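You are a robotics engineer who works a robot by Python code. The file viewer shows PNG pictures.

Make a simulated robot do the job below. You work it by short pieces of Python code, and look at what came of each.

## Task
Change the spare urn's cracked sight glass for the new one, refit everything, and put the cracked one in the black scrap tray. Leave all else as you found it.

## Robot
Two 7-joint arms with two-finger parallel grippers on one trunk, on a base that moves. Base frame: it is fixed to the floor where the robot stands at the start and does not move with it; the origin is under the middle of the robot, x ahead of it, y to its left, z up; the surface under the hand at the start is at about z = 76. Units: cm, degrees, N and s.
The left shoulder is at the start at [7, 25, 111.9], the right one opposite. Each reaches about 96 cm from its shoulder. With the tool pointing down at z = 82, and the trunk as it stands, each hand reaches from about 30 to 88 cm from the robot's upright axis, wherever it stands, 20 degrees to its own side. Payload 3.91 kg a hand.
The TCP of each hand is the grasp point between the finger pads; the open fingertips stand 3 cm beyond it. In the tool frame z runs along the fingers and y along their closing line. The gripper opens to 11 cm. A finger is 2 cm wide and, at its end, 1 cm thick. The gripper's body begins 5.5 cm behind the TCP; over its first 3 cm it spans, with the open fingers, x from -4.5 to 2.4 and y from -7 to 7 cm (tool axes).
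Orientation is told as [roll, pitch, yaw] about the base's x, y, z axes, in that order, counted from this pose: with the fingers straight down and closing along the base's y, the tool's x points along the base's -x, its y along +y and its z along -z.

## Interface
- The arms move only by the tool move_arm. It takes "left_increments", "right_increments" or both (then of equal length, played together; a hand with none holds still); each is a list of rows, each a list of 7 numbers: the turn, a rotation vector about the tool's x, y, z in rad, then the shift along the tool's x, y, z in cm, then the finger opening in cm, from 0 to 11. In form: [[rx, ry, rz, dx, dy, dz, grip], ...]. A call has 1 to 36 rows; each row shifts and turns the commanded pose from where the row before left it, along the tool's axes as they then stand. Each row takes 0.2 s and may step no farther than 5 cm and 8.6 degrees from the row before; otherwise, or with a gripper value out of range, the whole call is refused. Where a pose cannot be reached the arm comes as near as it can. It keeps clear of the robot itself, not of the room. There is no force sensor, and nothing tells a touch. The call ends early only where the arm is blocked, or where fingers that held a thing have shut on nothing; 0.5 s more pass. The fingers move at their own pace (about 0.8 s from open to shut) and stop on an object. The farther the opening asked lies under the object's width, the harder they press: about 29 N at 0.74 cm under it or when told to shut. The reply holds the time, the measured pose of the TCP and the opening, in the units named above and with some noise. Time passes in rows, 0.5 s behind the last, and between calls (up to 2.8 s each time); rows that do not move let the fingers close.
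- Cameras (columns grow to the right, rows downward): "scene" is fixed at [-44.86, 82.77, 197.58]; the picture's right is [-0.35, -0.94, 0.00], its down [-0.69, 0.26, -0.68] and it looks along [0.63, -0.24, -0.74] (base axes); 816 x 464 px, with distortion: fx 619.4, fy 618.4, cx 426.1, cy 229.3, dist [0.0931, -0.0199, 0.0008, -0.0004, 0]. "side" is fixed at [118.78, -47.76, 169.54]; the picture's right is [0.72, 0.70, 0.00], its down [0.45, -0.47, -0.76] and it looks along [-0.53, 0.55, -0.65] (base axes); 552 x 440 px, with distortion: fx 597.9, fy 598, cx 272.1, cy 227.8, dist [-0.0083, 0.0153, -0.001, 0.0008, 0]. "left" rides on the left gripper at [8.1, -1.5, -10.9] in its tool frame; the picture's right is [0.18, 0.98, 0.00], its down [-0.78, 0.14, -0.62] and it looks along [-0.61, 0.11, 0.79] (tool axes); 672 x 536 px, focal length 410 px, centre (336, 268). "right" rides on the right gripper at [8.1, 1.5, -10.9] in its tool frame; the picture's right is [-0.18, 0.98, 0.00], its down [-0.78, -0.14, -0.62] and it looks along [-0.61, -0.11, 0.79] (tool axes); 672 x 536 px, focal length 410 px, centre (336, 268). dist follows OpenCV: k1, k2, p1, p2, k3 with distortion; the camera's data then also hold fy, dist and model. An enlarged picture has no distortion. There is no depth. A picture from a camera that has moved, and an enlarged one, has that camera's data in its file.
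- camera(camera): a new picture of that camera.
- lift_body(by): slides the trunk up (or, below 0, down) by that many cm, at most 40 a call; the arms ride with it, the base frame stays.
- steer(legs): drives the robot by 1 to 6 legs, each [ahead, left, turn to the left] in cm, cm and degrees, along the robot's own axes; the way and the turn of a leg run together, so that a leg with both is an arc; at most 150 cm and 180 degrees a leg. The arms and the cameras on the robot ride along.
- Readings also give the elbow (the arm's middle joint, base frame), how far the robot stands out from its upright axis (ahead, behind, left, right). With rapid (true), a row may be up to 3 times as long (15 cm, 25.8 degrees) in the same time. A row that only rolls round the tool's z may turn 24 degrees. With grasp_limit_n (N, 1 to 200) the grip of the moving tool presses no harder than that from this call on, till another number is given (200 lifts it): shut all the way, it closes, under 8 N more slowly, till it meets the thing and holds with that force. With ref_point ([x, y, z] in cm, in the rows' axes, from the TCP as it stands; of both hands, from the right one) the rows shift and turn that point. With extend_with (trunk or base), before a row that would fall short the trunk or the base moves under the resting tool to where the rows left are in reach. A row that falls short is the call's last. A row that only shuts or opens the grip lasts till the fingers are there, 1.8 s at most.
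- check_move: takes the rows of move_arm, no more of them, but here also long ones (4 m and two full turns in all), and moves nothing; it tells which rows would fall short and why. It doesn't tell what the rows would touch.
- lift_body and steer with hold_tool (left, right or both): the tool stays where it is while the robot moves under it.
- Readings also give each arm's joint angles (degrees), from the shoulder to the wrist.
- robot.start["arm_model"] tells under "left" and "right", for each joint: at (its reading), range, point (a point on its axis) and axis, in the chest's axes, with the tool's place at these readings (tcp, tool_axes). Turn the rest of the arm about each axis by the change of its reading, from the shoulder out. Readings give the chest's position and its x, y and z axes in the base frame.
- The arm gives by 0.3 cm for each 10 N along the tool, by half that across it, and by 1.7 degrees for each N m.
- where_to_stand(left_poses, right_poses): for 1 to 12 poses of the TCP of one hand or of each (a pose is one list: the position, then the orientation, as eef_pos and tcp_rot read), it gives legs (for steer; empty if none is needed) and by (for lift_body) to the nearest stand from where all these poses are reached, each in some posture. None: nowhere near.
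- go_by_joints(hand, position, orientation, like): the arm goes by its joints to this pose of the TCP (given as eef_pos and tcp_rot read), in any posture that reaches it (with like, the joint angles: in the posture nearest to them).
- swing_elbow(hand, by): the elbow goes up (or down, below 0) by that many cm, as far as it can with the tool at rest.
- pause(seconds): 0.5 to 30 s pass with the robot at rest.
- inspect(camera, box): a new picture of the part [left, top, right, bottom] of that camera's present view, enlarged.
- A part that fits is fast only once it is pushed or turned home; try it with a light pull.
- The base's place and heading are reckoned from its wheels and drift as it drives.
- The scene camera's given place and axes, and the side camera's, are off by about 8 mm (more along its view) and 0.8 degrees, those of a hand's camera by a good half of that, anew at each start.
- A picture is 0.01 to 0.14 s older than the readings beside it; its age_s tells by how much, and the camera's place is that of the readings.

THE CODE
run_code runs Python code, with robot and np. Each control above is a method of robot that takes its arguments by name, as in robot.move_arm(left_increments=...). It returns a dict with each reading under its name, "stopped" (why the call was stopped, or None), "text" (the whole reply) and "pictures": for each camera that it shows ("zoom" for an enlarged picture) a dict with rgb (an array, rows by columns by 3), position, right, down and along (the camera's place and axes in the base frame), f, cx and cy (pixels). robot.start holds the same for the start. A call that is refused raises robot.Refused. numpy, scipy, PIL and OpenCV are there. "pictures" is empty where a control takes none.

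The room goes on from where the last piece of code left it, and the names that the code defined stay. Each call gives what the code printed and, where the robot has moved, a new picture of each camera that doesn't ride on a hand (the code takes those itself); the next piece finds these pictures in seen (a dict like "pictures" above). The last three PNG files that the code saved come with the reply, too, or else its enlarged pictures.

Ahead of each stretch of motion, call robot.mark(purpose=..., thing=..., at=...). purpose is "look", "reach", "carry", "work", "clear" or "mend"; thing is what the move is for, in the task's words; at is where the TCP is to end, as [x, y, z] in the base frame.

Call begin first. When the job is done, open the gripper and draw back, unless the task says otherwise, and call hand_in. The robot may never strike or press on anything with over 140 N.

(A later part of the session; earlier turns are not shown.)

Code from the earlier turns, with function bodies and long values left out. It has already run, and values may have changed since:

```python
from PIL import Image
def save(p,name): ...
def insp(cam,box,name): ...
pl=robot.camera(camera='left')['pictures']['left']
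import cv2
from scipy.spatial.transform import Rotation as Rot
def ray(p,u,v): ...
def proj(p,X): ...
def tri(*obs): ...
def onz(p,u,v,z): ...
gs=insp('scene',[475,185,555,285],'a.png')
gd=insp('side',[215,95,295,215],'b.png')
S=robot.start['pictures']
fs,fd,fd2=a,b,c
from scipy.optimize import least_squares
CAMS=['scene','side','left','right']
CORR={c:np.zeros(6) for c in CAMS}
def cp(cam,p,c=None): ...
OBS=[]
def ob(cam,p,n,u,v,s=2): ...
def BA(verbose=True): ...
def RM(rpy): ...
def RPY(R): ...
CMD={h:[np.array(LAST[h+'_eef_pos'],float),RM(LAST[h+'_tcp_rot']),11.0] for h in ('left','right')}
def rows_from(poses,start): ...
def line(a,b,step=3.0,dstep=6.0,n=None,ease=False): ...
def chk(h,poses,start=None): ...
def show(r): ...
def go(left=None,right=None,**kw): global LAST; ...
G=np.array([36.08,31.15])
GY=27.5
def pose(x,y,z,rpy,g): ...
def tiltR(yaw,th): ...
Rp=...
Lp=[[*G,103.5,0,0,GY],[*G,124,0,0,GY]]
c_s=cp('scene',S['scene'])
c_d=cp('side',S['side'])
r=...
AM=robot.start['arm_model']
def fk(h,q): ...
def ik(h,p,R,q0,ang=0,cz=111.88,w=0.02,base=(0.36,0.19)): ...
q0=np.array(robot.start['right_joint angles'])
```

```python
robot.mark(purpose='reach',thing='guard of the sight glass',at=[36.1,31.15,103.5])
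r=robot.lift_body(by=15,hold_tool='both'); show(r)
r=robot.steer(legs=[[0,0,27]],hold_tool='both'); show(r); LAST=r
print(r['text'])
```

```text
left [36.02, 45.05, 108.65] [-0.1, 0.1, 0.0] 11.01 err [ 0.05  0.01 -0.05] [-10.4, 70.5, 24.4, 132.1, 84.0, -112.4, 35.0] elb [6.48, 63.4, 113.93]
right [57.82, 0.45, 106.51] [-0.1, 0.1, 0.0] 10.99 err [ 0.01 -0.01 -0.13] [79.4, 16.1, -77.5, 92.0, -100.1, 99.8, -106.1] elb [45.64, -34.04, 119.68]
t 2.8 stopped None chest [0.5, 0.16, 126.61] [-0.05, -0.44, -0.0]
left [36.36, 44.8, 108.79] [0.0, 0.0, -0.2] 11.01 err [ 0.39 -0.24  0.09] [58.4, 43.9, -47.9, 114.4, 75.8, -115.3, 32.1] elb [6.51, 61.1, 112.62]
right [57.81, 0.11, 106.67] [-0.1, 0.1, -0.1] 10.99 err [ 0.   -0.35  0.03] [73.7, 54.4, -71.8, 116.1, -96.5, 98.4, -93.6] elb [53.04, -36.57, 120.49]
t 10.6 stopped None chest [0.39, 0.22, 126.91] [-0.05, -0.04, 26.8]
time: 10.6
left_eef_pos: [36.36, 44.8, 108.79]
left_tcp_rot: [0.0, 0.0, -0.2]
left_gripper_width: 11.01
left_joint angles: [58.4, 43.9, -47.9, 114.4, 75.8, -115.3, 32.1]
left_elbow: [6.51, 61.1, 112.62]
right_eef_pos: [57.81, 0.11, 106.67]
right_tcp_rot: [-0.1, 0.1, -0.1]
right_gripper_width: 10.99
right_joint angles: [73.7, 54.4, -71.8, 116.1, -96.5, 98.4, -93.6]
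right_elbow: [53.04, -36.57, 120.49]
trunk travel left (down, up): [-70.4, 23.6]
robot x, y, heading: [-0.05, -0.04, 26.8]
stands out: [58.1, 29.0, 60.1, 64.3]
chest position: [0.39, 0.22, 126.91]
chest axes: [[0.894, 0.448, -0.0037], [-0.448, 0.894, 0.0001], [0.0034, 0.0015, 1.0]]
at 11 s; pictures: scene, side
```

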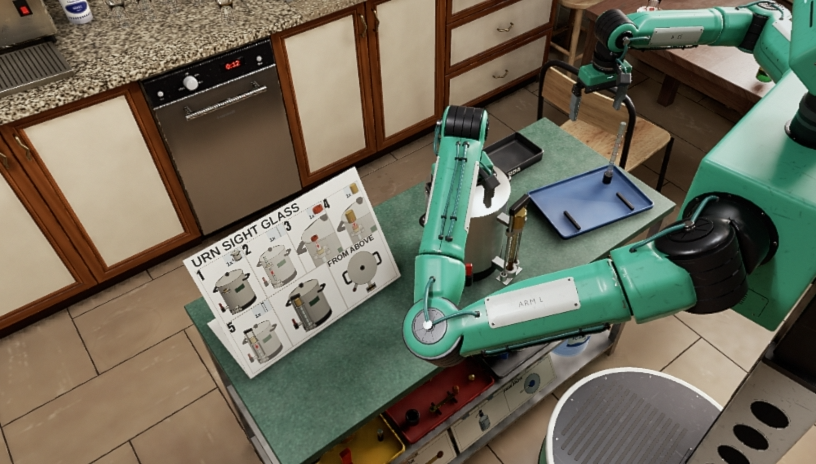

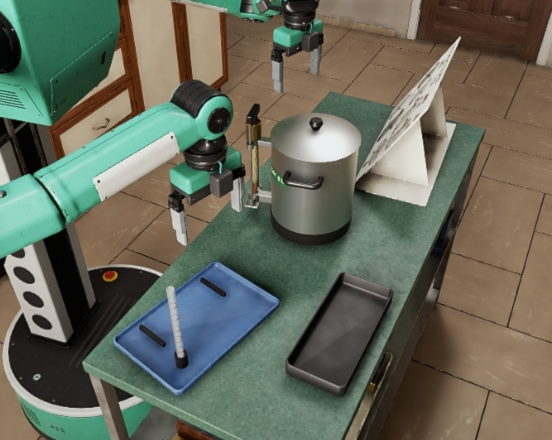

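```python
def sync(r=None):
    r=r or LAST
    for h in ('left','right'): CMD[h]=[np.array(r[h+'_eef_pos'],float),RM(r[h+'_tcp_rot']),CMD[h][2]]
sync()
chk('left',[pose(*G,110,[0,0,GY],9),pose(*G,103.5,[0,0,GY],9),pose(*G,113,[0,0,GY],9),pose(*G,124,[0,0,GY],9),pose(10,62,124,[0,0,GY],9)])
q=np.array(LAST['left_joint angles'])
for t in ([*G,110],[*G,103.5],[*G,113],[*G,123],[10,60,123]):
    q,e,el=ik('left',t,RM([0,0,GY]),q,26.7,126.9); print(t,q.round(),round(e,2),el.round())
def mosaic(ps,name):
    H=max(p['rgb'].shape[0] for p in ps)
    im=np.concatenate([np.pad(p['rgb'],((0,H-p['rgb'].shape[0]),(0,0),(0,0))) for p in ps],1); Image.fromarray(im.astype('uint8')).save(name)
gs2=insp('scene',[475,185,555,285],'a.png')
gl2=insp('left',[0,0,230,170],'b.png')
pr2=robot.camera(camera='right')['pictures']['right']; save(pr2,'c.png')
Z=lambda cam,box: robot.inspect(camera=cam,box=box)['pictures']['zoom']
fs_2=Z('scene',[555,60,665,190]);fd_2=Z('side',[160,160,260,250]);fd2_2=Z('side',[255,15,345,100])
def match(p,q,u,v,w=18,s=40):
    g=lambda x:cv2.cvtColor(x['rgb'].astype('uint8'),cv2.COLOR_RGB2GRAY).astype('float32')
    A,B=g(p),g(q)
    T=cv2.getRectSubPix(A,(2*w+1,2*w+1),(u,v)); I=cv2.getRectSubPix(B,(2*(w+s)+1,2*(w+s)+1),(u,v))
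    m=cv2.matchTemplate(I,T,cv2.TM_CCOEFF_NORMED); j,i=np.unravel_index(m.argmax(),m.shape)
    return i-s,j-s,round(float(m.max()),2)
print(match(fs,fs_2,427,160),match(fs,fs_2,275,200),match(gs,gs2,281,90),match(fd,fd_2,152,392),match(fd,fd_2,417,231),match(fd2,fd2_2,163,384),match(fd2,fd2_2,351,291))
```

```text
every row is in reach
[np.float64(36.08), np.float64(31.15), 110] [  66.   32.  -59.  121.   80. -115.   82.] 0.0 [ 15.  57. 114.]
[np.float64(36.08), np.float64(31.15), 103.5] [  60.   34.  -63.  121.   73. -109.   79.] 0.0 [ 13.  57. 111.]
[np.float64(36.08), np.float64(31.15), 113] [  71.   32.  -59.  121.   85. -115.   84.] 0.0 [ 16.  58. 117.]
[np.float64(36.08), np.float64(31.15), 123] [  87.   32.  -61.  117.  100. -115.   87.] 0.0 [ 17.  59. 126.]
[10, 60, 123] [  89.   95.  -64.  123.  105. -112.   31.] 0.0 [-24.  60. 128.]
(np.int64(3), np.int64(1), 0.85) (np.int64(4), np.int64(-1), 0.87) (np.int64(1), np.int64(-3), 0.99) (np.int64(-8), np.int64(4), 1.0) (np.int64(-8), np.int64(3), 0.96) (np.int64(1), np.int64(2), 0.97) (np.int64(1), np.int64(1), 0.86)
at 11 s; pictures: scene, side, a.png, b.png, c.png
```

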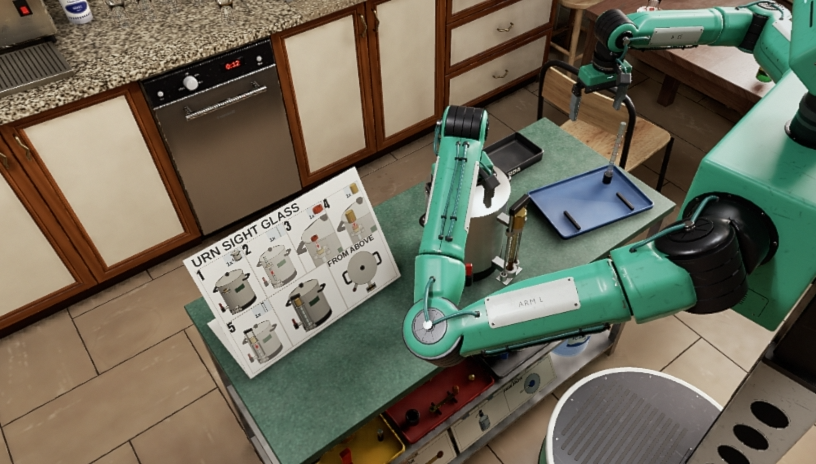

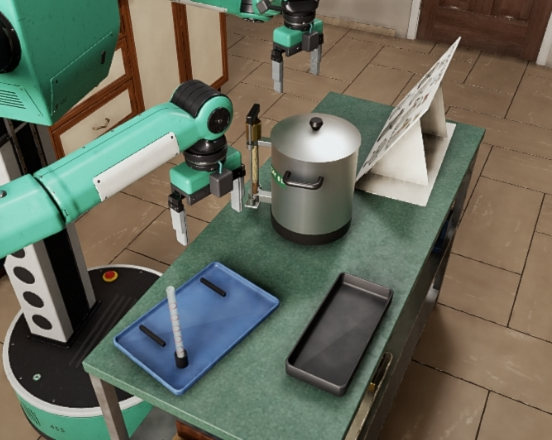

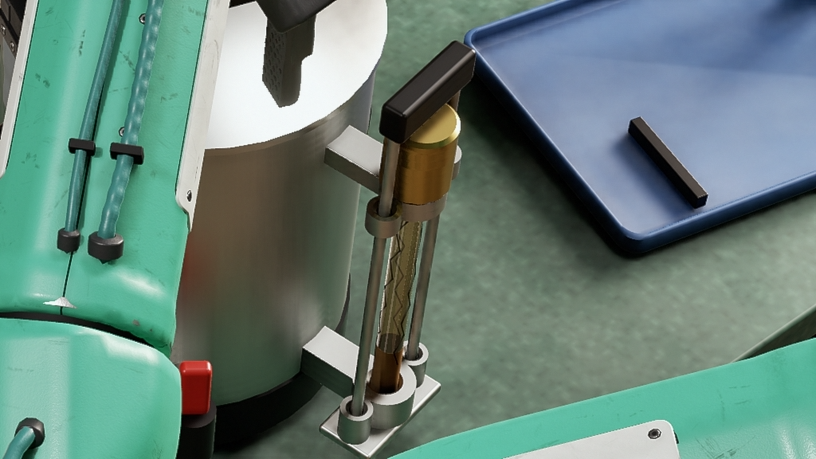

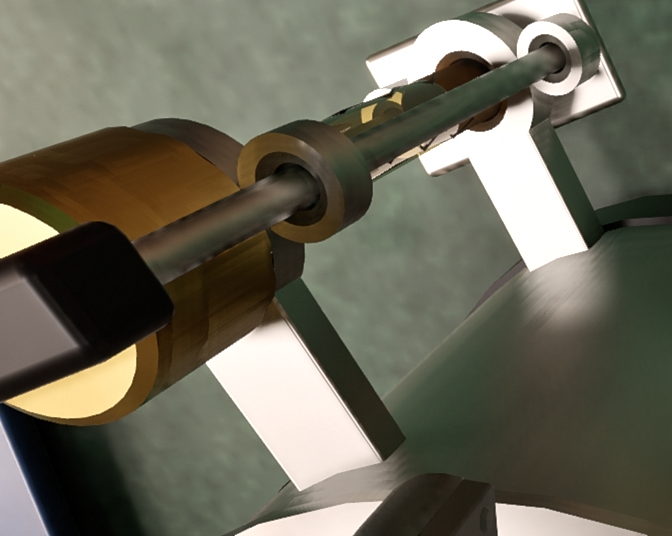

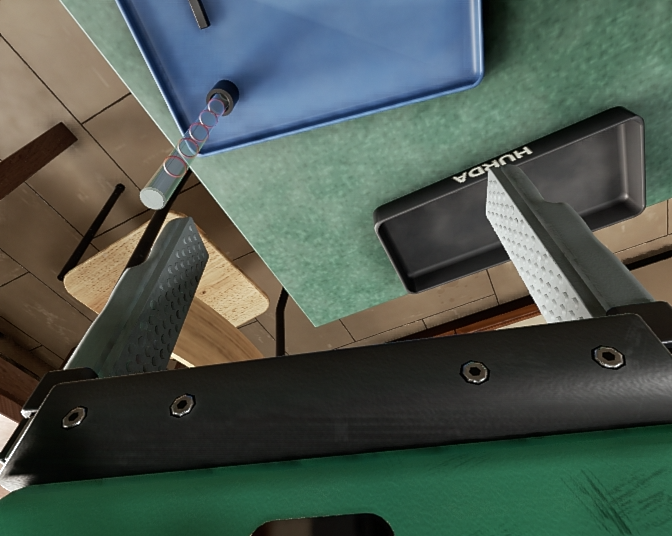

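```python
OBS=[o for o in OBS if isinstance(o[2],str) and o[0] in('scene','side')]
RP=np.array(LAST['right_eef_pos']);LP=np.array(LAST['left_eef_pos'])
ob('scene',fs,RP+[0,-6,-3],430,174,3);ob('scene',fs,RP+[0,6,-3],279,209,3);ob('scene',gs,LP+[0,-6,-3],282,98,4)
ob('side',fd,RP+[0,-6,-3],144,406,4);ob('side',fd,RP+[0,6,-3],409,244,4);ob('side',fd2,LP+[0,-6,-3],164,396,4);ob('side',fd2,LP+[0,6,-3],352,302,4)
ob('left',gl2,'ue+',289,188);ob('left',gl2,'le+',549,57)
ob('right',pr2,'ng',152,198,1);ob('right',pr2,'hold',220,101,1)
for n,u,v in (('bk1',375,222),('bk2',412,292),('bk3',643,211),('bk4',641,117),('bl1',481,84),('bl4',198,154),('r2a',204,27)): ob('right',pr2,n,u,v,3)
P=BA(False); print({k:v.round(2) for k,v in P.items()})
G=((P['bar+']+P['bar-']+P['le+']+P['le-'])/4)[:2]; print(G)
def bez(pts,Ra,Rb,ga,gb,n,r0=0,r1=1,ease=True):
    pts=np.array(pts,float); from math import comb
    k=len(pts)-1; T=np.linspace(0,1,400)
    C=sum(comb(k,i)*(T**i*(1-T)**(k-i))[:,None]*pts[i] for i in range(k+1))
    s=np.r_[0,np.cumsum(np.linalg.norm(np.diff(C,axis=0),axis=1))]; s/=s[-1]
    rv=Rot.from_matrix(Ra.T@Rb).as_rotvec(); out=[]
    for i in range(1,n+1):
        t=i/n
        if ease: t=0.5*t+0.5*t*t*(3-2*t)
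        u=np.clip((t-r0)/(r1-r0),0,1)
        out.append([np.array([np.interp(t,s,C[:,j]) for j in range(3)]),Ra@Rot.from_rotvec(rv*u).as_matrix(),ga+(gb-ga)*t])
    return out
c=CMD['left']
ps=bez([c[0],[36.3,38,112],[*G,112],[*G,109]],c[1],RM([0,0,GY]),11,8.5,8)
r=go(left=ps)
l3=robot.camera(camera='left')['pictures']['left']; save(l3,'a.png')
l3z=insp('left',[200,20,450,220],'b.png')
d3=insp('side',[205,50,305,150],'c.png')
```

```text
{'bar+': array([ 34.87,  33.63, 104.25]), 'bar-': array([ 37.65,  28.54, 104.26]), 'bk1': array([74.15,  1.67, 79.59]), 'bk2': array([84.77,  4.94, 79.56]), 'bk3': array([77.41, 29.63, 79.75]), 'bk4': array([66.87, 26.62, 79.73]), 'bl1': array([61.84, 12.68, 77.88]), 'bl2': array([43.59, 11.47, 77.51]), 'bl3': array([ 45.71, -16.5 ,  77.82]), 'bl4': array([ 63.78, -15.2 ,  77.75]), 'hold': array([ 58.84, -10.55,  79.66]), 'le+': array([35.11, 33.22, 82.1 ]), 'le-': array([37.29, 28.84, 82.2 ]), 'ng': array([ 59.  , -10.51,  97.17]), 'r1a': array([51.92,  6.56, 77.68]), 'r1b': array([45.16,  6.04, 77.65]), 'r2a': array([ 53.28, -10.35,  77.72]), 'r2b': array([ 46.39, -10.82,  77.67]), 'ue+': array([35.21, 33.14, 97.16])}
[36.232 31.056]
left [36.19, 30.99, 109.08] [-0.2, -0.1, 27.5] 8.41 err [-0.04 -0.07  0.08] [79.4, 37.1, -76.0, 121.9, 86.4, -100.6, 84.3] elb [14.39, 60.4, 121.39]
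right [57.84, 0.07, 106.67] [0.0, 0.1, -0.2] 10.99 err [ 0.03 -0.04  0.  ] [73.7, 54.4, -71.8, 116.1, -96.5, 98.4, -93.6] elb [53.04, -36.57, 120.49]
t 13.4 stopped None chest [0.41, 0.18, 126.92] [-0.05, -0.04, 26.8]
at 13 s; pictures: scene, side, a.png, b.png, c.png
```

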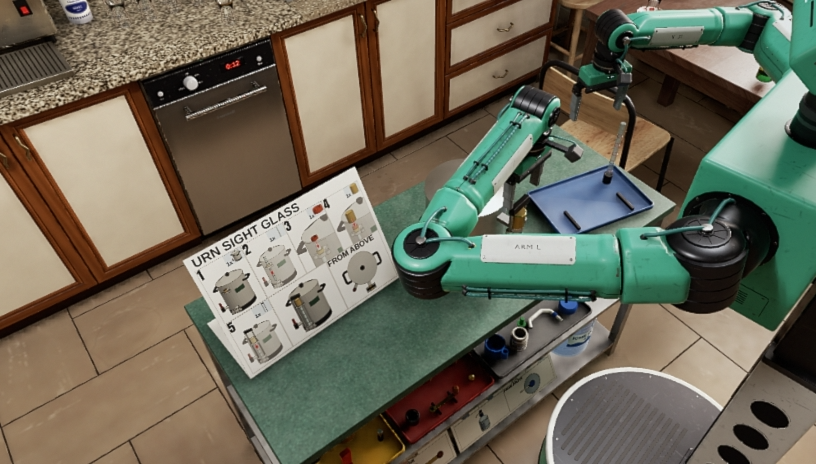

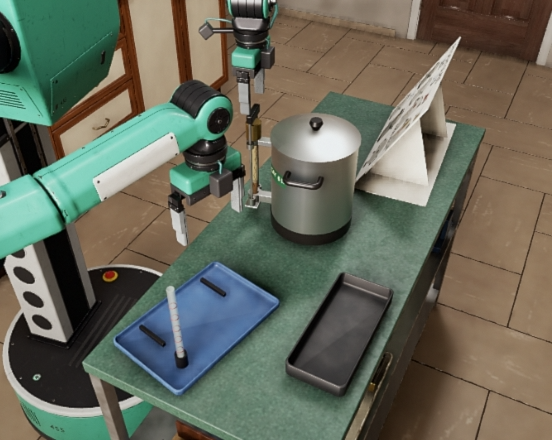

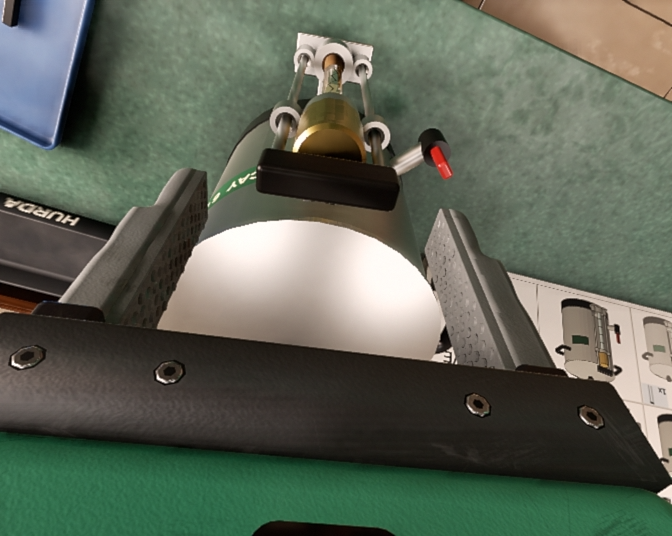

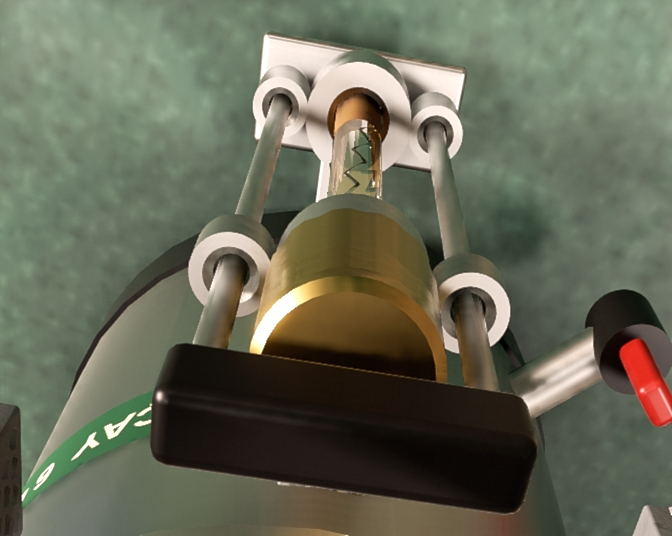

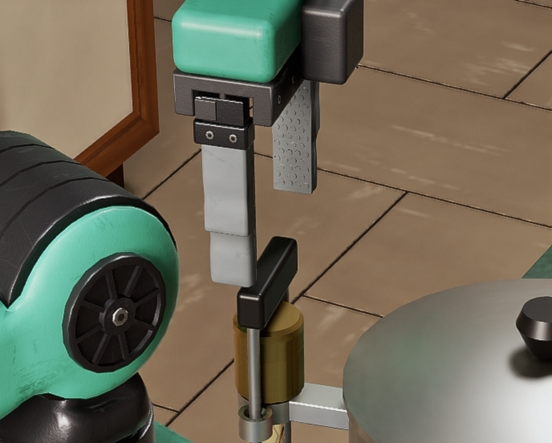

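```python
f1=insp('left',[150,150,260,240],'a.png'); f2=insp('left',[395,190,505,280],'b.png')
def toolpt(h,v,r=None):
    r=r or LAST
    return np.array(r[h+'_eef_pos'])+RM(r[h+'_tcp_rot'])@np.array(v,float)
for f,s in ((f1,-1),(f2,1)):
    for x in (1,-1): print(s,x,proj(f,toolpt('left',[x,s*4.205,3])).round(),proj(cp('left',f),toolpt('left',[x,s*4.205,3])).round())
ob('left',l3z,'le-',279,104);ob('left',l3z,'le+',437,131);ob('left',l3z,'ue+',470,313);ob('left',l3z,'ue-',228,274);ob('side',gd,'ue-',259,180)
ob('left',l3z,'sock',359,117);ob('left',gl2,'sock',472,82,4);ob('scene',gs2,'sock',386,381,3)
ob('left',l3z,'pl+',466,68);ob('scene',gs2,'pl+',367,457,3)
ob('left',l3z,'pl-',265,33);ob('scene',gs2,'pl-',441,385);ob('left',gl2,'pl-',366,60);ob('side',gd,'pl-',237,406)
ob('left',gl2,'pl+i',625,97,3);ob('scene',gs2,'pl+i',319,426)
P=BA()
```

```text
-1 1 [459. 110.] [363.  60.]
-1 -1 [455. 388.] [365. 355.]
1 1 [307.  87.] [284.  51.]
1 -1 [210. 335.] [185. 313.]
scene [ 0.038 -0.368  0.167 -0.108 -0.047  0.013] [0.365 0.409 0.627 0.172 0.154 0.186]
side [ 0.132 -0.033  0.716 -0.423 -0.12   0.121] [0.34  0.345 0.493 0.174 0.168 0.186]
left [ 0.429 -0.063  0.641 -0.117  0.062 -0.108] [0.162 0.136 0.245 0.22  0.202 0.204]
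right [ 0.131  0.172  0.031 -0.218  0.201 -0.036] [0.187 0.188 0.238 0.247 0.242 0.263]
bar+ [ 34.85  33.65 104.24] [0.19 0.16 0.17]
bar- [ 37.64  28.56 104.26] [0.18 0.16 0.17]
bk1 [74.16  1.71 79.55] [0.27 0.23 0.34]
bk2 [84.78  4.99 79.52] [0.29 0.25 0.35]
bk3 [77.42 29.68 79.73] [0.31 0.44 0.53]
bk4 [66.88 26.68 79.7 ] [0.28 0.42 0.55]
bl1 [61.84 12.72 77.84] [0.24 0.23 0.36]
bl2 [43.58 11.5  77.48] [0.32 0.29 0.38]
bl3 [ 45.71 -16.49  77.8 ] [0.32 0.3  0.37]
bl4 [ 63.79 -15.18  77.73] [0.28 0.27 0.46]
hold [ 58.85 -10.53  79.63] [0.16 0.15 0.22]
le+ [34.91 33.26 82.19] [0.13 0.11 0.19]
le- [37.26 28.91 82.18] [0.13 0.11 0.18]
ng [ 59.01 -10.5   97.16] [0.15 0.14 0.15]
pl+ [33.16 33.19 80.1 ] [0.16 0.13 0.31]
pl+i [35.87 34.8  80.26] [0.17 0.15 0.37]
pl- [36.26 27.56 80.14] [0.13 0.11 0.18]
r1a [51.91  6.59 77.65] [0.23 0.21 0.27]
r1b [45.16  6.06 77.62] [0.23 0.21 0.27]
r2a [ 53.28 -10.33  77.69] [0.2  0.19 0.28]
r2b [ 46.39 -10.8   77.65] [0.24 0.22 0.28]
sock [36.   31.11 82.16] [0.14 0.12 0.26]
ue+ [34.94 33.32 97.5 ] [0.13 0.1  0.17]
ue- [37.41 29.   97.27] [0.12 0.1  0.16]
at 13 s; pictures: a.png, b.png
```

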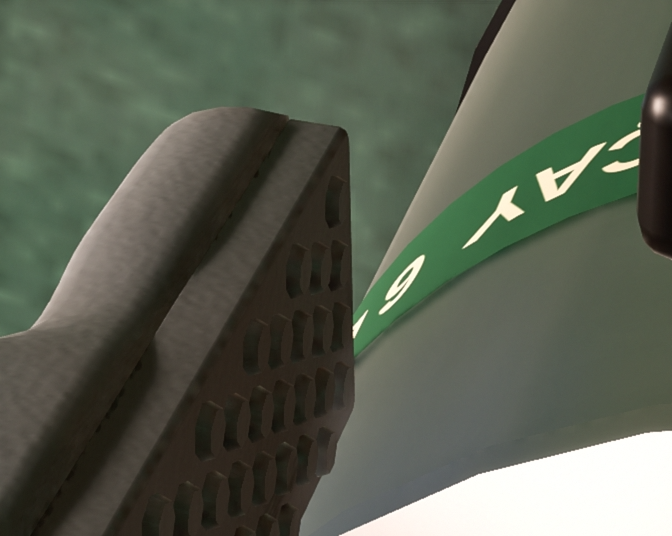

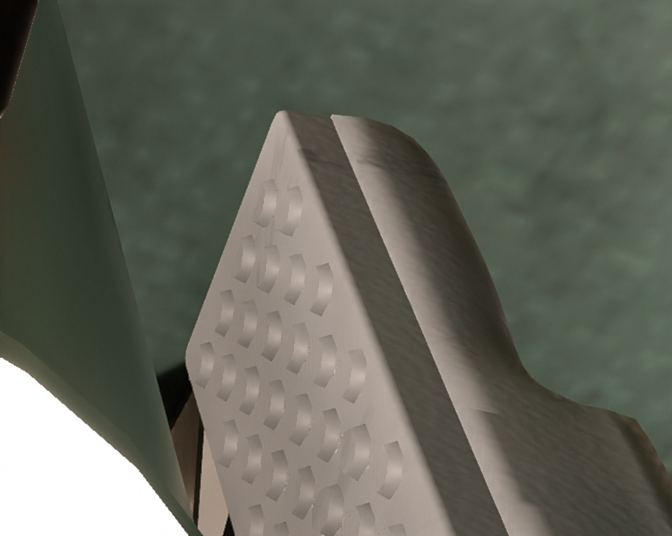

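```python
EXT={'L':3.0,'W':1.0}; EXTP={'L':(3.0,0.3),'W':(1.0,0.05)}
def tp(h,fn,r=None):
    r=r or LAST; p=np.array(r[h+'_eef_pos']);R=RM(r[h+'_tcp_rot']);g=r[h+'_gripper_width']/2
    return lambda E,P:p+R@np.array(fn(E,g))
def corner(h,sx,sy,r=None): return tp(h,lambda E,g:[sx*E['W'],sy*g,E['L']],r)
def tipc(h,sy,r=None): return tp(h,lambda E,g:[0,sy*(g+.5),E['L']],r)
CONS=[]
def BA(verbose=True,only=None):
    names=sorted({o[2] for o in OBS if isinstance(o[2],str)})
    X0=[tri(*[(cp(o[0],o[1]),o[3],o[4]) for o in OBS if isinstance(o[2],str) and o[2]==n])[0] for n in names]
    sig={'scene':[.5,.5,.9,.5,.5,.5],'side':[.5,.5,.9,.5,.5,.5],'left':[.3,.3,.6,.3,.3,.3],'right':[.3,.3,.6,.3,.3,.3]}
    ek=list(EXT); o0=24+len(ek)
    def res(x):
        C={c:x[6*i:6*i+6] for i,c in enumerate(CAMS)}; E=dict(zip(ek,x[24:o0]))
        P={n:x[o0+3*i:o0+3+3*i] for i,n in enumerate(names)}
        r=[];cache={}
        for cam,p,n,u,v,s in OBS:
            X=P[n] if isinstance(n,str) else n(E,P) if callable(n) else n+[0,0,3-E['L']]
            if id(p) not in cache: cache[id(p)]=cp(cam,p,C[cam])
            r+=list((proj(cache[id(p)],X)-[u,v])/s)
        for c in CAMS: r+=list(C[c]/sig[c])
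        for k in ek: r.append((E[k]-EXTP[k][0])/EXTP[k][1])
        for f in CONS: r+=list(np.atleast_1d(f(E,P)))
        return np.array(r)
    x=np.r_[np.concatenate([CORR[c] for c in CAMS]),[EXT[k] for k in ek],np.ravel(X0)]
    sol=least_squares(res,x)
    sd=np.sqrt(np.diag(np.linalg.inv(sol.jac.T@sol.jac)))
    for i,c in enumerate(CAMS): CORR[c]=sol.x[6*i:6*i+6]
    EXT.update(zip(ek,sol.x[24:o0]))
    P={n:sol.x[o0+3*i:o0+3+3*i] for i,n in enumerate(names)}
    if verbose:
        for i,c in enumerate(CAMS): print(c,CORR[c],sd[6*i:6*i+6])
        print({k:round(float(v),3) for k,v in EXT.items()},sd[24:o0])
        for i,n in enumerate(names):
            if (only is None and n[:2] not in('bk','bl','r1','r2','pl')) or (only and n in only): print(n,P[n].round(2),sd[o0+3*i:o0+3+3*i].round(2))
        for k,(o,e) in enumerate(zip(OBS,sol.fun[:2*len(OBS)].reshape(-1,2))):
            if np.abs(e).max()>1.8: print('big',k,o[0],o[2] if isinstance(o[2],str) else 'fn',o[3],o[4],e*o[5])
    return P
ob('left',f1,corner('left',1,-1),349,126,5);ob('left',f1,corner('left',-1,-1),355,405,6)
ob('left',f2,corner('left',1,1),279,109,5);ob('left',f2,corner('left',-1,1),184,360,6)
ob('side',d3,corner('left',1,1),273.5,189,2);ob('side',d3,corner('left',-1,1),312,194,2)
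CONS+= [lambda E,P:(P['ue+'][2]-P['ue-'][2])/0.02, lambda E,P:(P['le+'][2]-P['le-'][2])/0.02,
        lambda E,P:(P['ue+']-P['le+'])[:2]/0.02, lambda E,P:(P['ue-']-P['le-'])[:2]/0.02, lambda E,P:((P['le+']+P['le-'])/2-P['sock'])[:2]/0.02]
P=BA()
d=P['ue+']-P['ue-']; print(np.degrees(np.arctan2(-d[0],d[1])),np.linalg.norm(d))
for z in (104.2,104.5,104.8):
    print([onz(cp('left',l3z),u,v,z) for u,v in ((151,392),(150,462),(538,447),(524,514))])
```

```text
scene [ 0.159 -0.219 -0.128 -0.053 -0.122  0.046] [0.355 0.403 0.523 0.166 0.146 0.157]
side [ 0.047 -0.306  0.476 -0.54  -0.069 -0.052] [0.308 0.327 0.427 0.159 0.142 0.151]
left [ 0.377 -0.288  0.779 -0.375  0.072 -0.069] [0.039 0.13  0.175 0.126 0.117 0.125]
right [ 0.132  0.199 -0.023 -0.263  0.237 -0.023] [0.187 0.202 0.274 0.247 0.24  0.262]
{'L': 2.9, 'W': 0.967} [0.21  0.018]
bar+ [ 34.8   33.67 104.26] [0.17 0.15 0.26]
bar- [ 37.59  28.58 104.27] [0.17 0.15 0.25]
hold [ 58.9  -10.54  79.6 ] [0.15 0.14 0.31]
le+ [34.95 33.29 82.12] [0.05 0.04 0.26]
le- [37.32 28.94 82.12] [0.05 0.05 0.26]
ng [ 59.03 -10.51  97.18] [0.14 0.13 0.24]
sock [36.13 31.11 81.91] [0.05 0.04 0.3 ]
ue+ [34.95 33.29 97.32] [0.04 0.04 0.22]
ue- [37.33 28.94 97.32] [0.05 0.04 0.22]
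28.677264474598406 4.955675646214029
[array([ 37.1 ,  28.27, 104.2 ]), array([ 38.1 ,  28.85, 104.2 ]), array([ 34.25,  33.37, 104.2 ]), array([ 35.24,  34.01, 104.2 ])]
[array([ 36.95,  28.24, 104.5 ]), array([ 37.93,  28.81, 104.5 ]), array([ 34.16,  33.24, 104.5 ]), array([ 35.13,  33.86, 104.5 ])]
[array([ 36.8,  28.2, 104.8]), array([ 37.76,  28.76, 104.8 ]), array([ 34.07,  33.11, 104.8 ]), array([ 35.02,  33.71, 104.8 ])]
at 13 s; pictures: none, as the robot has not moved
```

```python
GY=28.7; G=np.array([36.15,31.115])
def blend(h,w=0.6):
    r=LAST; CMD[h][0]=CMD[h][0]*(1-w)+w*np.array(r[h+'_eef_pos'])
    rv=Rot.from_matrix(CMD[h][1].T@RM(r[h+'_tcp_rot'])).as_rotvec(); CMD[h][1]=CMD[h][1]@Rot.from_rotvec(w*rv).as_matrix()
blend('left')
robot.mark(purpose='reach',thing='guard of the sight glass',at=[*G,104.0])
r=go(left=line(CMD['left'],pose(*G,104.0,[0,0,GY],6.8),n=4))
l4z=insp('left',[130,60,520,370],'a.png'); R_l4=LAST
d4=insp('side',[215,80,295,160],'b.png')
```

```text
left [36.06, 31.17, 104.03] [-0.2, 0.1, 28.6] 6.82 err [-0.09  0.06  0.03] [74.7, 37.7, -79.1, 121.6, 80.4, -97.4, 84.1] elb [13.3, 60.17, 118.67]
right [57.85, 0.08, 106.66] [0.0, 0.1, -0.1] 10.99 err [ 0.04 -0.03 -0.01] [73.7, 54.4, -71.8, 116.1, -96.5, 98.4, -93.6] elb [53.04, -36.57, 120.49]
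t 14.6 stopped None chest [0.42, 0.19, 126.92] [-0.05, -0.04, 26.8]
at 15 s; pictures: scene, side, a.png, b.png
```

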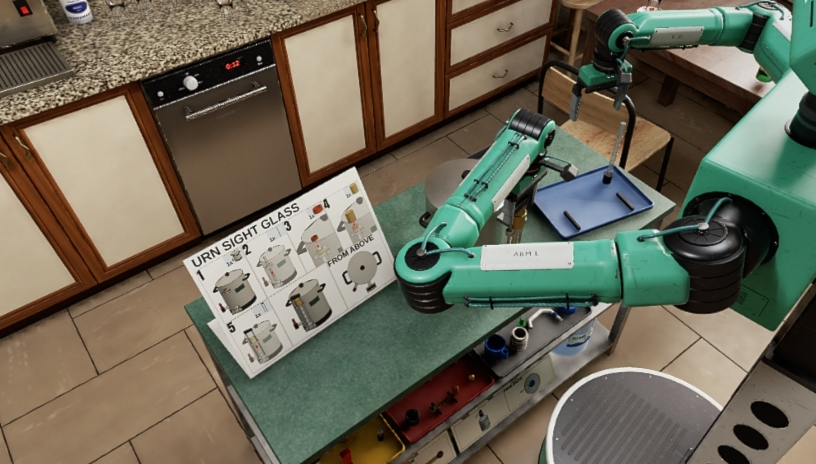

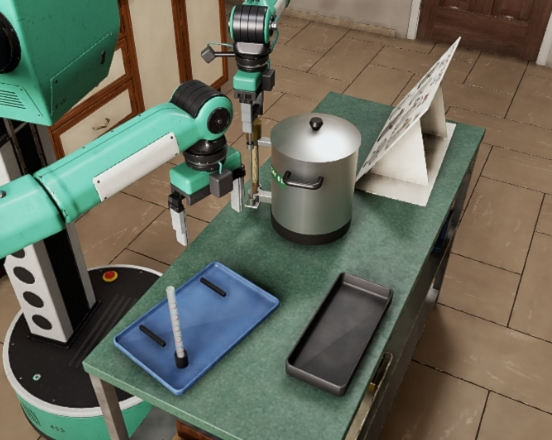

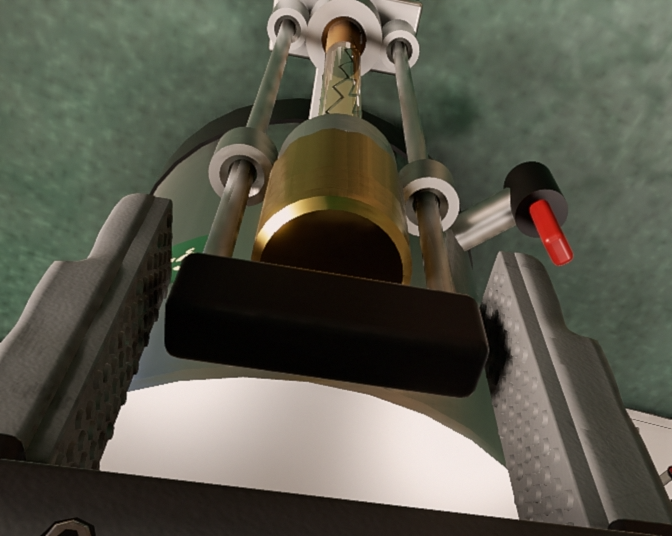

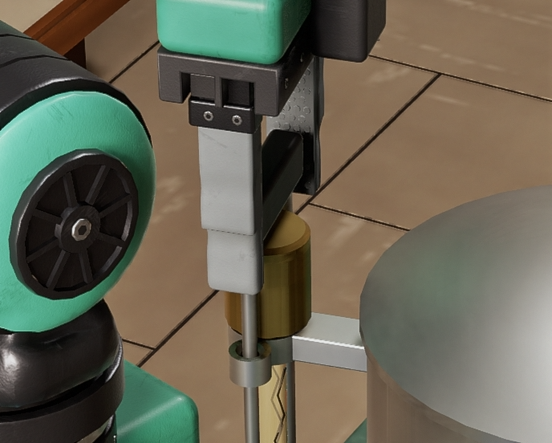

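```python
ob('left',l4z,'le-',287,25);ob('left',l4z,'le+',401,48);ob('left',l4z,'ue+',429,206);ob('left',l4z,'ue-',240,171)
ob('left',l4z,corner('left',1,-1),172.5,199,2);ob('left',l4z,corner('left',1,1),499.5,251,2)
P=BA()
def intool(h,X,r=None):
    r=r or LAST; return (RM(r[h+'_tcp_rot']).T@(np.array(X)-r[h+'_eef_pos'])).round(2)
for z in (104.2,104.4):
    print([intool('left',onz(cp('left',l4z),u,v,z)) for u,v in ((165,300),(165,354),(488,352),(474,398))])
print(intool('left',P['ue+']),intool('left',P['ue-']))
```

```text
scene [ 0.12  -0.256 -0.363 -0.116 -0.111 -0.026] [0.355 0.403 0.512 0.165 0.146 0.156]
side [ 0.185 -0.368  0.293 -0.603 -0.143 -0.013] [0.306 0.327 0.423 0.157 0.141 0.15 ]
left [ 0.434 -0.225  0.818 -0.172 -0.041  0.027] [0.035 0.129 0.173 0.117 0.108 0.109]
right [ 0.109  0.172  0.001 -0.238  0.212 -0.044] [0.187 0.202 0.274 0.247 0.24  0.262]
{'L': 2.941, 'W': 0.99} [0.209 0.017]
bar+ [ 34.76  33.68 104.18] [0.17 0.15 0.26]
bar- [ 37.55  28.57 104.21] [0.17 0.15 0.25]
hold [ 58.88 -10.61  79.48] [0.15 0.14 0.31]
le+ [34.91 33.26 81.93] [0.04 0.04 0.26]
le- [37.26 28.9  81.93] [0.04 0.04 0.26]
ng [ 59.02 -10.55  97.12] [0.14 0.13 0.24]
sock [36.07 31.08 81.81] [0.04 0.04 0.3 ]
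ue+ [34.92 33.27 97.22] [0.04 0.03 0.22]
ue- [37.26 28.9  97.22] [0.04 0.04 0.22]
big 54 left ue+ 470 313 [-0.001 -4.214]
big 55 left ue- 228 274 [-0.436 -5.836]
big 58 left sock 472 82 [-0.952  7.727]
big 68 left fn 349 126 [ -3.681 -12.547]
big 74 left le- 287 25 [0.145 4.209]
big 75 left le+ 401 48 [-0.246  3.864]
big 76 left ue+ 429 206 [0.72  3.995]
big 77 left ue- 240 171 [1.032 5.944]
big 78 left fn 172.5 199 [5.563 5.368]
big 79 left fn 499.5 251 [2.617 5.721]
[array([ 0.78, -3.02, -0.16]), array([-0.39, -3.  , -0.16]), array([ 0.69,  2.7 , -0.18]), array([-0.41,  2.76, -0.18])]
[array([ 0.92, -2.98, -0.36]), array([-0.22, -2.97, -0.36]), array([ 0.83,  2.63, -0.38]), array([-0.24,  2.68, -0.38])]
[-0.01  2.41  6.81] [ 0.02 -2.55  6.82]
at 15 s; pictures: none, as the robot has not moved
```

```python
R_l3={'left_eef_pos':[36.19,30.99,109.08],'left_tcp_rot':[-0.2,-0.1,27.5],'left_gripper_width':8.41}
R_l2={'left_eef_pos':[36.36,44.8,108.79],'left_tcp_rot':[0,0,-0.2]}
for p,r in ((pl,robot.start),(gl2,R_l2),(l3,R_l3),(l3z,R_l3),(f1,R_l3),(l4z,R_l4)):
    Rt=RM(r['left_tcp_rot']); print(intool('left',p['position'],r),Rt.T@p['along'],Rt.T@p['right'],p['f'],p['cx'],p['cy'],p['age_s'])
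l4=robot.camera(camera='left')['pictures']['left']
l4b=insp('left',[130,60,520,370],'a.png')
print(l4b['position'],l4z['position'],match(l4z,l4b,240,171),match(l4z,l4b,172,199))
print(proj(l4,np.add(*ray(l4z,172.5,199))),proj(l3,np.add(*ray(f1,349,126))))
f3=insp('left',[175,150,285,240],'b.png'); f4=insp('left',[370,180,480,270],'c.png')
```

```text
[  7.99  -1.42 -11.04] [-0.606  0.11   0.788] [ 0.178  0.984 -0.001] 409.8 336.0 268.0 0.049
[  8.12  -1.47 -10.95] [-0.605  0.109  0.788] [0.178 0.984 0.001] 1197.3 981.7 783.0 0.052
[  7.98  -1.34 -11.07] [-0.605  0.108  0.788] [0.178 0.984 0.001] 409.8 336.0 268.0 0.055
[  7.98  -1.34 -11.07] [-0.605  0.108  0.788] [0.178 0.984 0.001] 1098.2 365.5 664.6 0.055
[  7.98  -1.34 -11.07] [-0.605  0.108  0.788] [0.178 0.984 0.001] 2440.5 1116.2 702.8 0.055
[  8.1   -1.53 -11.02] [-0.604  0.112  0.789] [ 0.179  0.984 -0.002] 706.1 355.0 359.3 0.054
[ 29.68  25.99 115.07] [ 29.68  25.99 115.07] (np.int64(0), np.int64(0), 1.0) (np.int64(0), np.int64(0), 1.0)
[230.08  175.004] [207.175 171.124]
at 15 s; pictures: a.png, b.png, c.png
```

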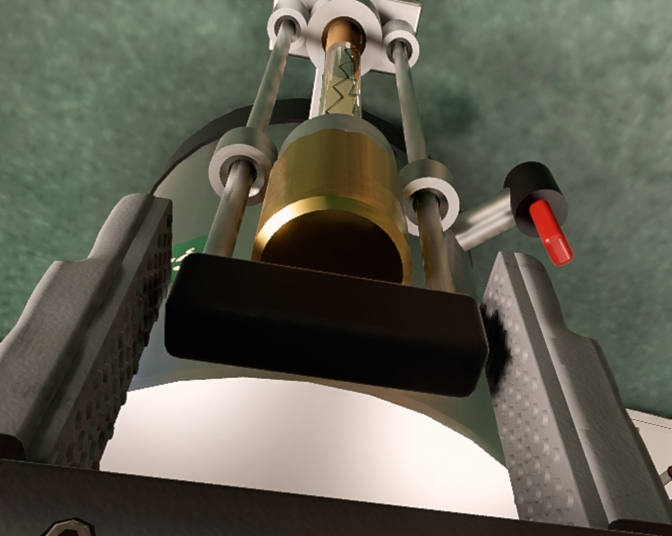

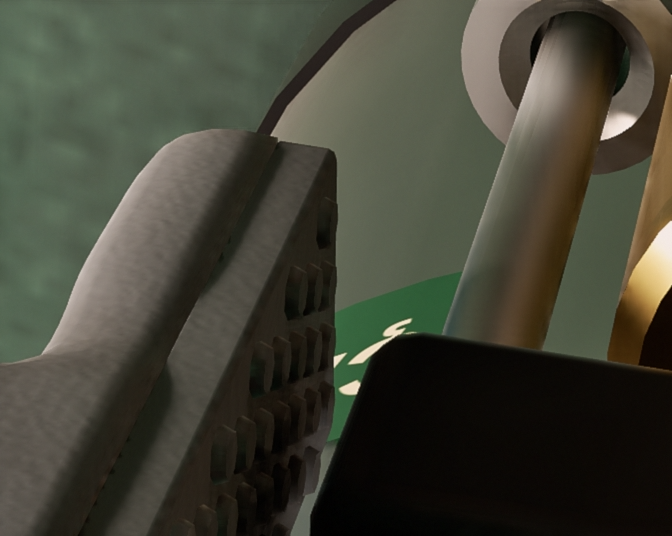

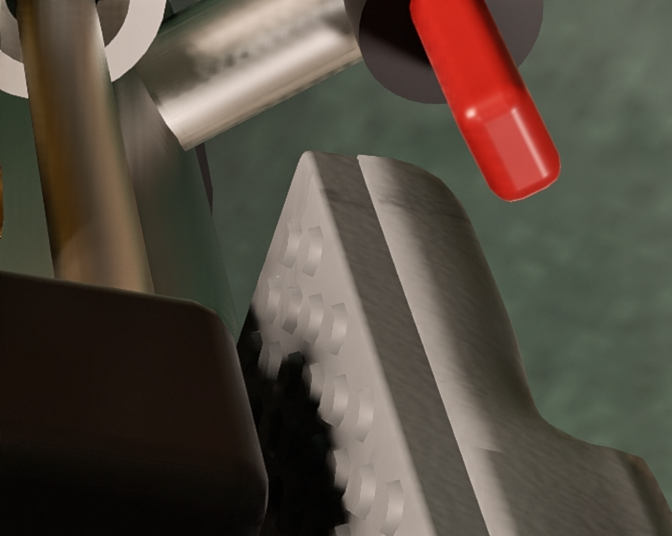

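```python
def orth(M):
    U,_,V=np.linalg.svd(M); return U@V
def camnom(h):
    s=1 if h=='left' else -1
    al=np.array([-0.6052,0.1095*s,0.7885]); ri=np.array([0.178*s,0.984,0]); dn=np.cross(al,ri)
    return np.array([8.09,-1.47*s,-10.93]),orth(np.array([ri,dn,al]).T)
STOPS={}
def stop(name,h,r=None,pic=None):
    r=r or LAST; p=np.array(r[h+'_eef_pos'],float); R=RM(r[h+'_tcp_rot'])
    if pic is not None:
        t,C=camnom(h); R2=orth(np.array([pic['right'],pic['down'],pic['along']]).T)@C.T
        R=orth(R+R2); p=0.6*p+0.4*(pic['position']-R2@t)
    STOPS[name]=dict(h=h,p=p,R=R,g=r.get(h+'_gripper_width',11),d=np.zeros(6)); return name
def spose(name,d=None):
    s=STOPS[name]; d=s['d'] if d is None else d
    return s['p']+d[:3],Rot.from_rotvec(np.radians(d[3:])).as_matrix()@s['R']
def hp(name,pic,c=None,d=None):
    h=STOPS[name]['h']; p,R=spose(name,d); t,C=camnom(h); M=R@C
    return cp(h,dict(position=p+R@t,right=M[:,0],down=M[:,1],along=M[:,2],f=pic['f'],cx=pic['cx'],cy=pic['cy']),c)
def tcam(h,pic):
    t,M=camnom(h); return cp(h,dict(position=t,right=M[:,0],down=M[:,1],along=M[:,2],f=pic['f'],cx=pic['cx'],cy=pic['cy']))
def anycam(c,p): return cp(c,p) if c in ('scene','side') else hp(c,p)
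def BA(verbose=True,only=None):
    names=sorted({o[2] for o in OBS if isinstance(o[2],str)})
    X0=[tri(*[(anycam(o[0],o[1]),o[3],o[4]) for o in OBS if o[2]==n])[0] for n in names]
    sig={'scene':[.5,.5,.9,.5,.5,.5],'side':[.5,.5,.9,.5,.5,.5],'left':[.3,.3,.6,.3,.3,.3],'right':[.3,.3,.6,.3,.3,.3]}
    ek=list(EXT); o1=24+len(ek); sk=list(STOPS); o0=o1+6*len(sk)
    def res(x):
        C={c:x[6*i:6*i+6] for i,c in enumerate(CAMS)}; E=dict(zip(ek,x[24:o1]))
        D={n:x[o1+6*i:o1+6*i+6] for i,n in enumerate(sk)}; SP={n:spose(n,D[n]) for n in sk}
        P={n:x[o0+3*i:o0+3+3*i] for i,n in enumerate(names)}
        r=[];cache={}
        for cam,p,n,u,v,s in OBS:
            if isinstance(n,str): X=P[n]
            else:
                st,sx,sy=n; g=STOPS[st]['g']/2
                X=SP[st][0]+SP[st][1]@np.array([sx*E['W'],sy*(g+(.5 if sx==0 else 0)),E['L']])
            if id(p) not in cache: cache[id(p)]=cp(cam,p,C[cam]) if cam in C else hp(cam,p,C[STOPS[cam]['h']],D[cam])
            r+=list((proj(cache[id(p)],X)-[u,v])/s)
        for c in CAMS: r+=list(C[c]/sig[c])
        for n in sk: r+=list(D[n]/[.04,.04,.04,.07,.07,.07])
        for k in ek: r.append((E[k]-EXTP[k][0])/EXTP[k][1])
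        for f in CONS: r+=list(np.atleast_1d(f(E,P)))
        return np.array(r)
    x=np.r_[np.concatenate([CORR[c] for c in CAMS]),[EXT[k] for k in ek],np.ravel([STOPS[n]['d'] for n in sk]),np.ravel(X0)]
    sol=least_squares(res,x,max_nfev=8)
    sd=np.sqrt(np.diag(np.linalg.inv(sol.jac.T@sol.jac)))
    for i,c in enumerate(CAMS): CORR[c]=sol.x[6*i:6*i+6]
    for i,n in enumerate(sk): STOPS[n]['d']=sol.x[o1+6*i:o1+6*i+6]
    EXT.update(zip(ek,sol.x[24:o1]))
    P={n:sol.x[o0+3*i:o0+3+3*i] for i,n in enumerate(names)}
    if verbose:
        for i,c in enumerate(CAMS): print(c,CORR[c],sd[6*i:6*i+6])
        print({k:round(float(v),3) for k,v in EXT.items()},sd[24:o1])
        for n in sk[-3:]: print(n,spose(n)[0],RPY(spose(n)[1]),STOPS[n]['d'])
        for i,n in enumerate(names):
            if (only is None and n[:2] not in('bk','bl','r1','r2','pl')) or (only and n in only): print(n,P[n].round(2),sd[o0+3*i:o0+3+3*i].round(2))
        for k,(o,e) in enumerate(zip(OBS,sol.fun[:2*len(OBS)].reshape(-1,2))):
            if np.abs(e).max()>1.8: print('big',k,o[0],o[2],o[3],o[4],e*o[5])
    return P
Rturn={'left_eef_pos':[36.36,44.8,108.79],'left_tcp_rot':[0,0,-0.2],'right_eef_pos':[57.833,0.087,106.667],'right_tcp_rot':[-0.03,0.1,-0.13]}
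stop('L2','left',Rturn,gl2);stop('R2','right',Rturn,pr2);stop('L3','left',R_l3,l3);stop('L4','left',R_l4,l4z)
m={id(gl2):'L2',id(pr2):'R2',id(l3z):'L3',id(l4z):'L4'}
OBS=[((m[id(o[1])] if o[0] in('left','right') else o[0]),)+tuple(o[1:]) for o in OBS if isinstance(o[2],str)]
OBS=[o for o in OBS if not(o[0]=='L2' and o[2]=='sock')]
ob('scene',fs,('R2',0,-1),430,174,3);ob('scene',fs,('R2',0,1),279,209,3);ob('scene',gs,('L2',0,-1),282,98,4)
ob('side',fd,('R2',0,-1),144,406,4);ob('side',fd,('R2',0,1),409,244,4);ob('side',fd2,('L2',0,-1),164,396,4);ob('side',fd2,('L2',0,1),352,302,4)
ob('L3',f1,('L3',1,-1),349,126,4);ob('L3',f1,('L3',-1,-1),355,405,6);ob('L3',f2,('L3',1,1),279,109,4);ob('L3',f2,('L3',-1,1),184,360,6)
ob('side',d3,('L3',1,1),273.5,189,2);ob('side',d3,('L3',-1,1),312,194,2)
ob('L4',f3,('L4',1,-1),336,149,4);ob('L4',f3,('L4',-1,-1),333,430,6);ob('L4',f4,('L4',1,1),305,150,4)
P=BA()
for z in (-0.15,-0.35):
    print([onz(tcam('left',l4z),u,v,z) for u,v in ((165,300),(165,354),(488,352),(474,398))])
p,R=spose('L4'); print(R.T@(P['ue+']-p),R.T@(P['ue-']-p))
```

```text
scene [ 0.099 -0.221 -0.191 -0.056 -0.11   0.11 ] [0.357 0.405 0.536 0.166 0.147 0.161]
side [ 0.017 -0.105  0.298 -0.474 -0.051 -0.039] [0.314 0.343 0.459 0.171 0.144 0.156]
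left [ 0.537 -0.107  0.806 -0.293 -0.234  0.172] [0.04  0.131 0.171 0.13  0.141 0.114]
right [ 0.06   0.173  0.058 -0.265  0.179 -0.033] [0.188 0.202 0.276 0.248 0.241 0.263]
{'L': 2.941, 'W': 0.968} [0.211 0.014]
R2 [ 57.842   0.036 106.612] [-0.092  0.053 -0.102] [ 0.001 -0.003 -0.004  0.004 -0.013  0.005]
L3 [ 36.191  31.043 109.118] [-0.215 -0.12  27.473] [-0.02  -0.008 -0.018  0.018 -0.004 -0.012]
L4 [ 36.099  31.17  104.08 ] [-0.143  0.112 28.632] [ 0.042  0.016  0.017  0.01  -0.024  0.003]
bar+ [ 34.8   33.7  104.24] [0.17 0.15 0.26]
bar- [ 37.59  28.59 104.25] [0.17 0.15 0.26]
hold [ 58.91 -10.59  79.49] [0.15 0.15 0.32]
le+ [34.98 33.32 82.05] [0.05 0.05 0.27]
le- [37.3  28.96 82.05] [0.05 0.05 0.27]
ng [ 59.06 -10.57  97.09] [0.14 0.14 0.25]
sock [36.14 31.14 81.95] [0.05 0.05 0.33]
ue+ [34.98 33.33 97.28] [0.04 0.04 0.23]
ue- [37.3  28.96 97.28] [0.05 0.04 0.23]
[array([ 0.66, -2.92, -0.15]), array([-0.52, -2.91, -0.15]), array([ 0.54,  2.83, -0.15]), array([-0.57,  2.88, -0.15])]
[array([ 0.8 , -2.88, -0.35]), array([-0.36, -2.87, -0.35]), array([ 0.68,  2.75, -0.35]), array([-0.41,  2.81, -0.35])]
[-0.069  2.447  6.791] [-0.012 -2.5    6.804]
at 15 s; pictures: none, as the robot has not moved
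```

```python
CMD['left'][0]=spose('L4')[0].copy(); CMD['left'][1]=spose('L4')[1].copy()
GUARD=[CMD['left'][0].copy(),CMD['left'][1].copy(),4.8]
def at(c,dx=0,dy=0,dz=0,g=None): return [np.array(c[0])+[dx,dy,dz],c[1],c[2] if g is None else g]
robot.mark(purpose='work',thing='guard of the sight glass',at=list(GUARD[0]+[0,0,19]))
r=go(left=[GUARD]); R_gg=LAST
l5z=insp('left',[130,40,520,350],'a.png')
r=go(left=[at(GUARD,dz=z) for z in (.3,.9,1.8,3)])
l6z=insp('left',[130,40,520,350],'b.png')
d6=insp('side',[215,95,295,215],'c.png')
print(match(gd,d6,500,100),match(gd,d6,264,390))
```

```text
left [36.08, 31.21, 104.06] [-0.1, 0.2, 28.6] 5.96 err [-0.02  0.04 -0.02] [74.8, 37.7, -79.1, 121.5, 80.5, -97.4, 84.0] elb [13.3, 60.17, 118.67]
right [57.84, 0.07, 106.66] [0.0, 0.1, -0.2] 10.99 err [ 0.03 -0.04 -0.01] [73.7, 54.4, -71.8, 116.1, -96.5, 98.4, -93.6] elb [53.04, -36.57, 120.49]
t 15.2 stopped None chest [0.41, 0.18, 126.92] [-0.05, -0.04, 26.8]
left [36.19, 31.19, 107.13] [-0.2, 0.2, 28.6] 5.96 err [0.09 0.02 0.05] [77.2, 37.3, -76.8, 121.8, 84.1, -99.7, 84.8] elb [13.76, 59.98, 119.88]
right [57.84, 0.07, 106.67] [0.0, 0.1, -0.2] 10.99 err [ 0.03 -0.04  0.  ] [73.7, 54.4, -71.8, 116.1, -96.5, 98.4, -93.6] elb [53.04, -36.57, 120.49]
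t 16.4 stopped None chest [0.42, 0.18, 126.92] [-0.05, -0.04, 26.8]
(np.int64(0), np.int64(0), 1.0) (np.int64(0), np.int64(0), 0.84)
at 16 s; pictures: scene, side, a.png, b.png, c.png
```

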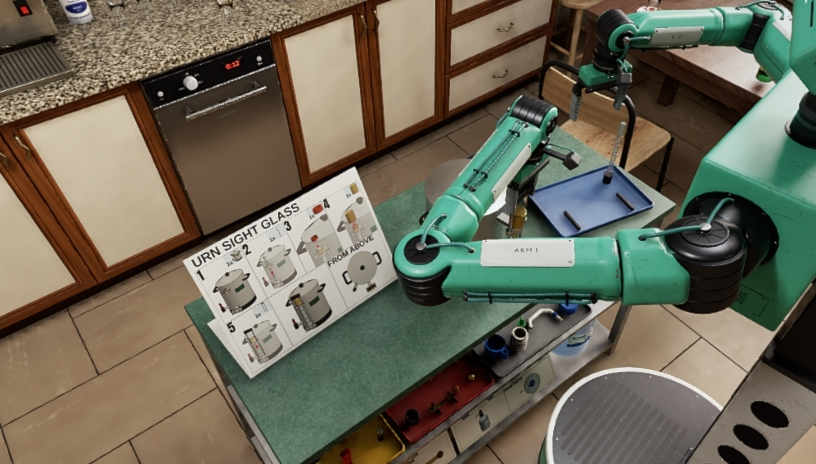

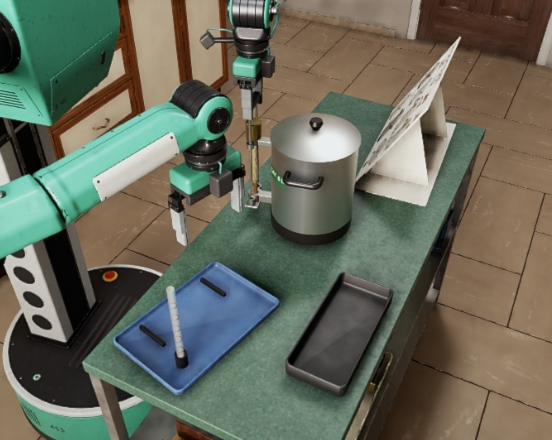

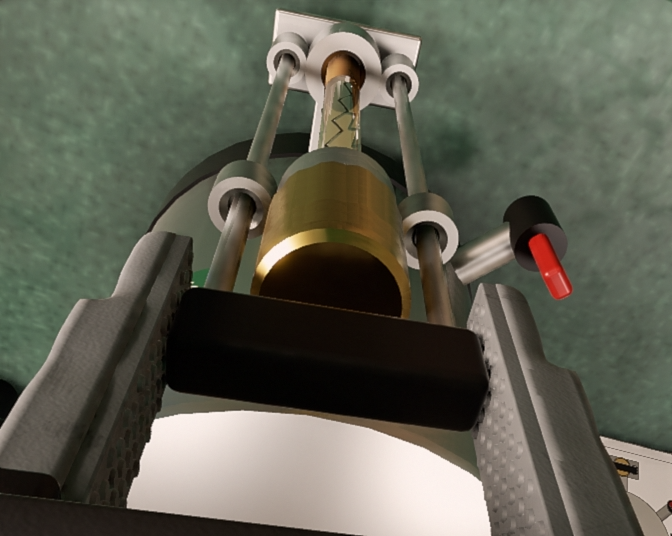

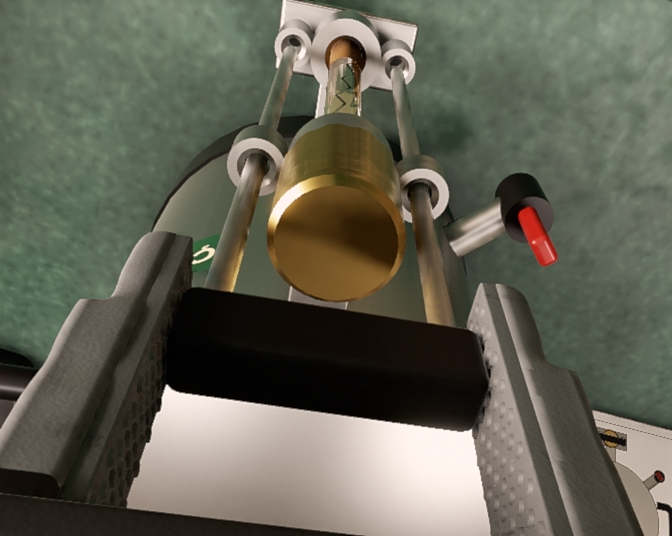

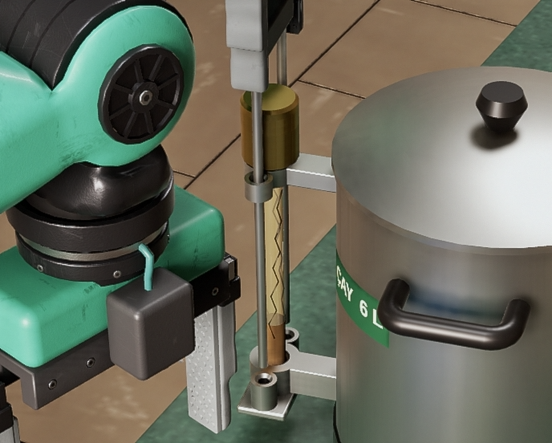

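```python
R_l6=LAST
r=go(left=[at(GUARD,dz=z) for z in (4,5.6,7.4,9.2,11,12.8,14.6,16.2,17.6,18.5)]); R_l7=LAST
l7z=insp('left',[260,30,410,150],'a.png')
d7=insp('side',[215,95,295,175],'b.png')
s7=insp('scene',[475,185,555,285],'c.png')
print(match(l5z,robot.inspect(camera='left',box=[130,40,520,350])['pictures']['zoom'],200,300))
```

```text
left [36.08, 31.21, 122.39] [-0.1, 0.2, 28.6] 5.96 err [-0.02  0.04 -0.19] [100.6, 36.9, -78.3, 117.5, 106.2, -101.8, 85.2] elb [14.31, 60.21, 133.48]
right [57.84, 0.08, 106.66] [0.0, 0.1, -0.1] 10.99 err [ 0.03 -0.03 -0.01] [73.7, 54.4, -71.8, 116.1, -96.5, 98.4, -93.6] elb [53.04, -36.57, 120.49]
t 18.9 stopped None chest [0.48, 0.25, 127.0] [-0.05, -0.04, 26.8]
(np.int64(0), np.int64(0), 0.88)
at 19 s; pictures: scene, side, a.png, b.png, c.png
```

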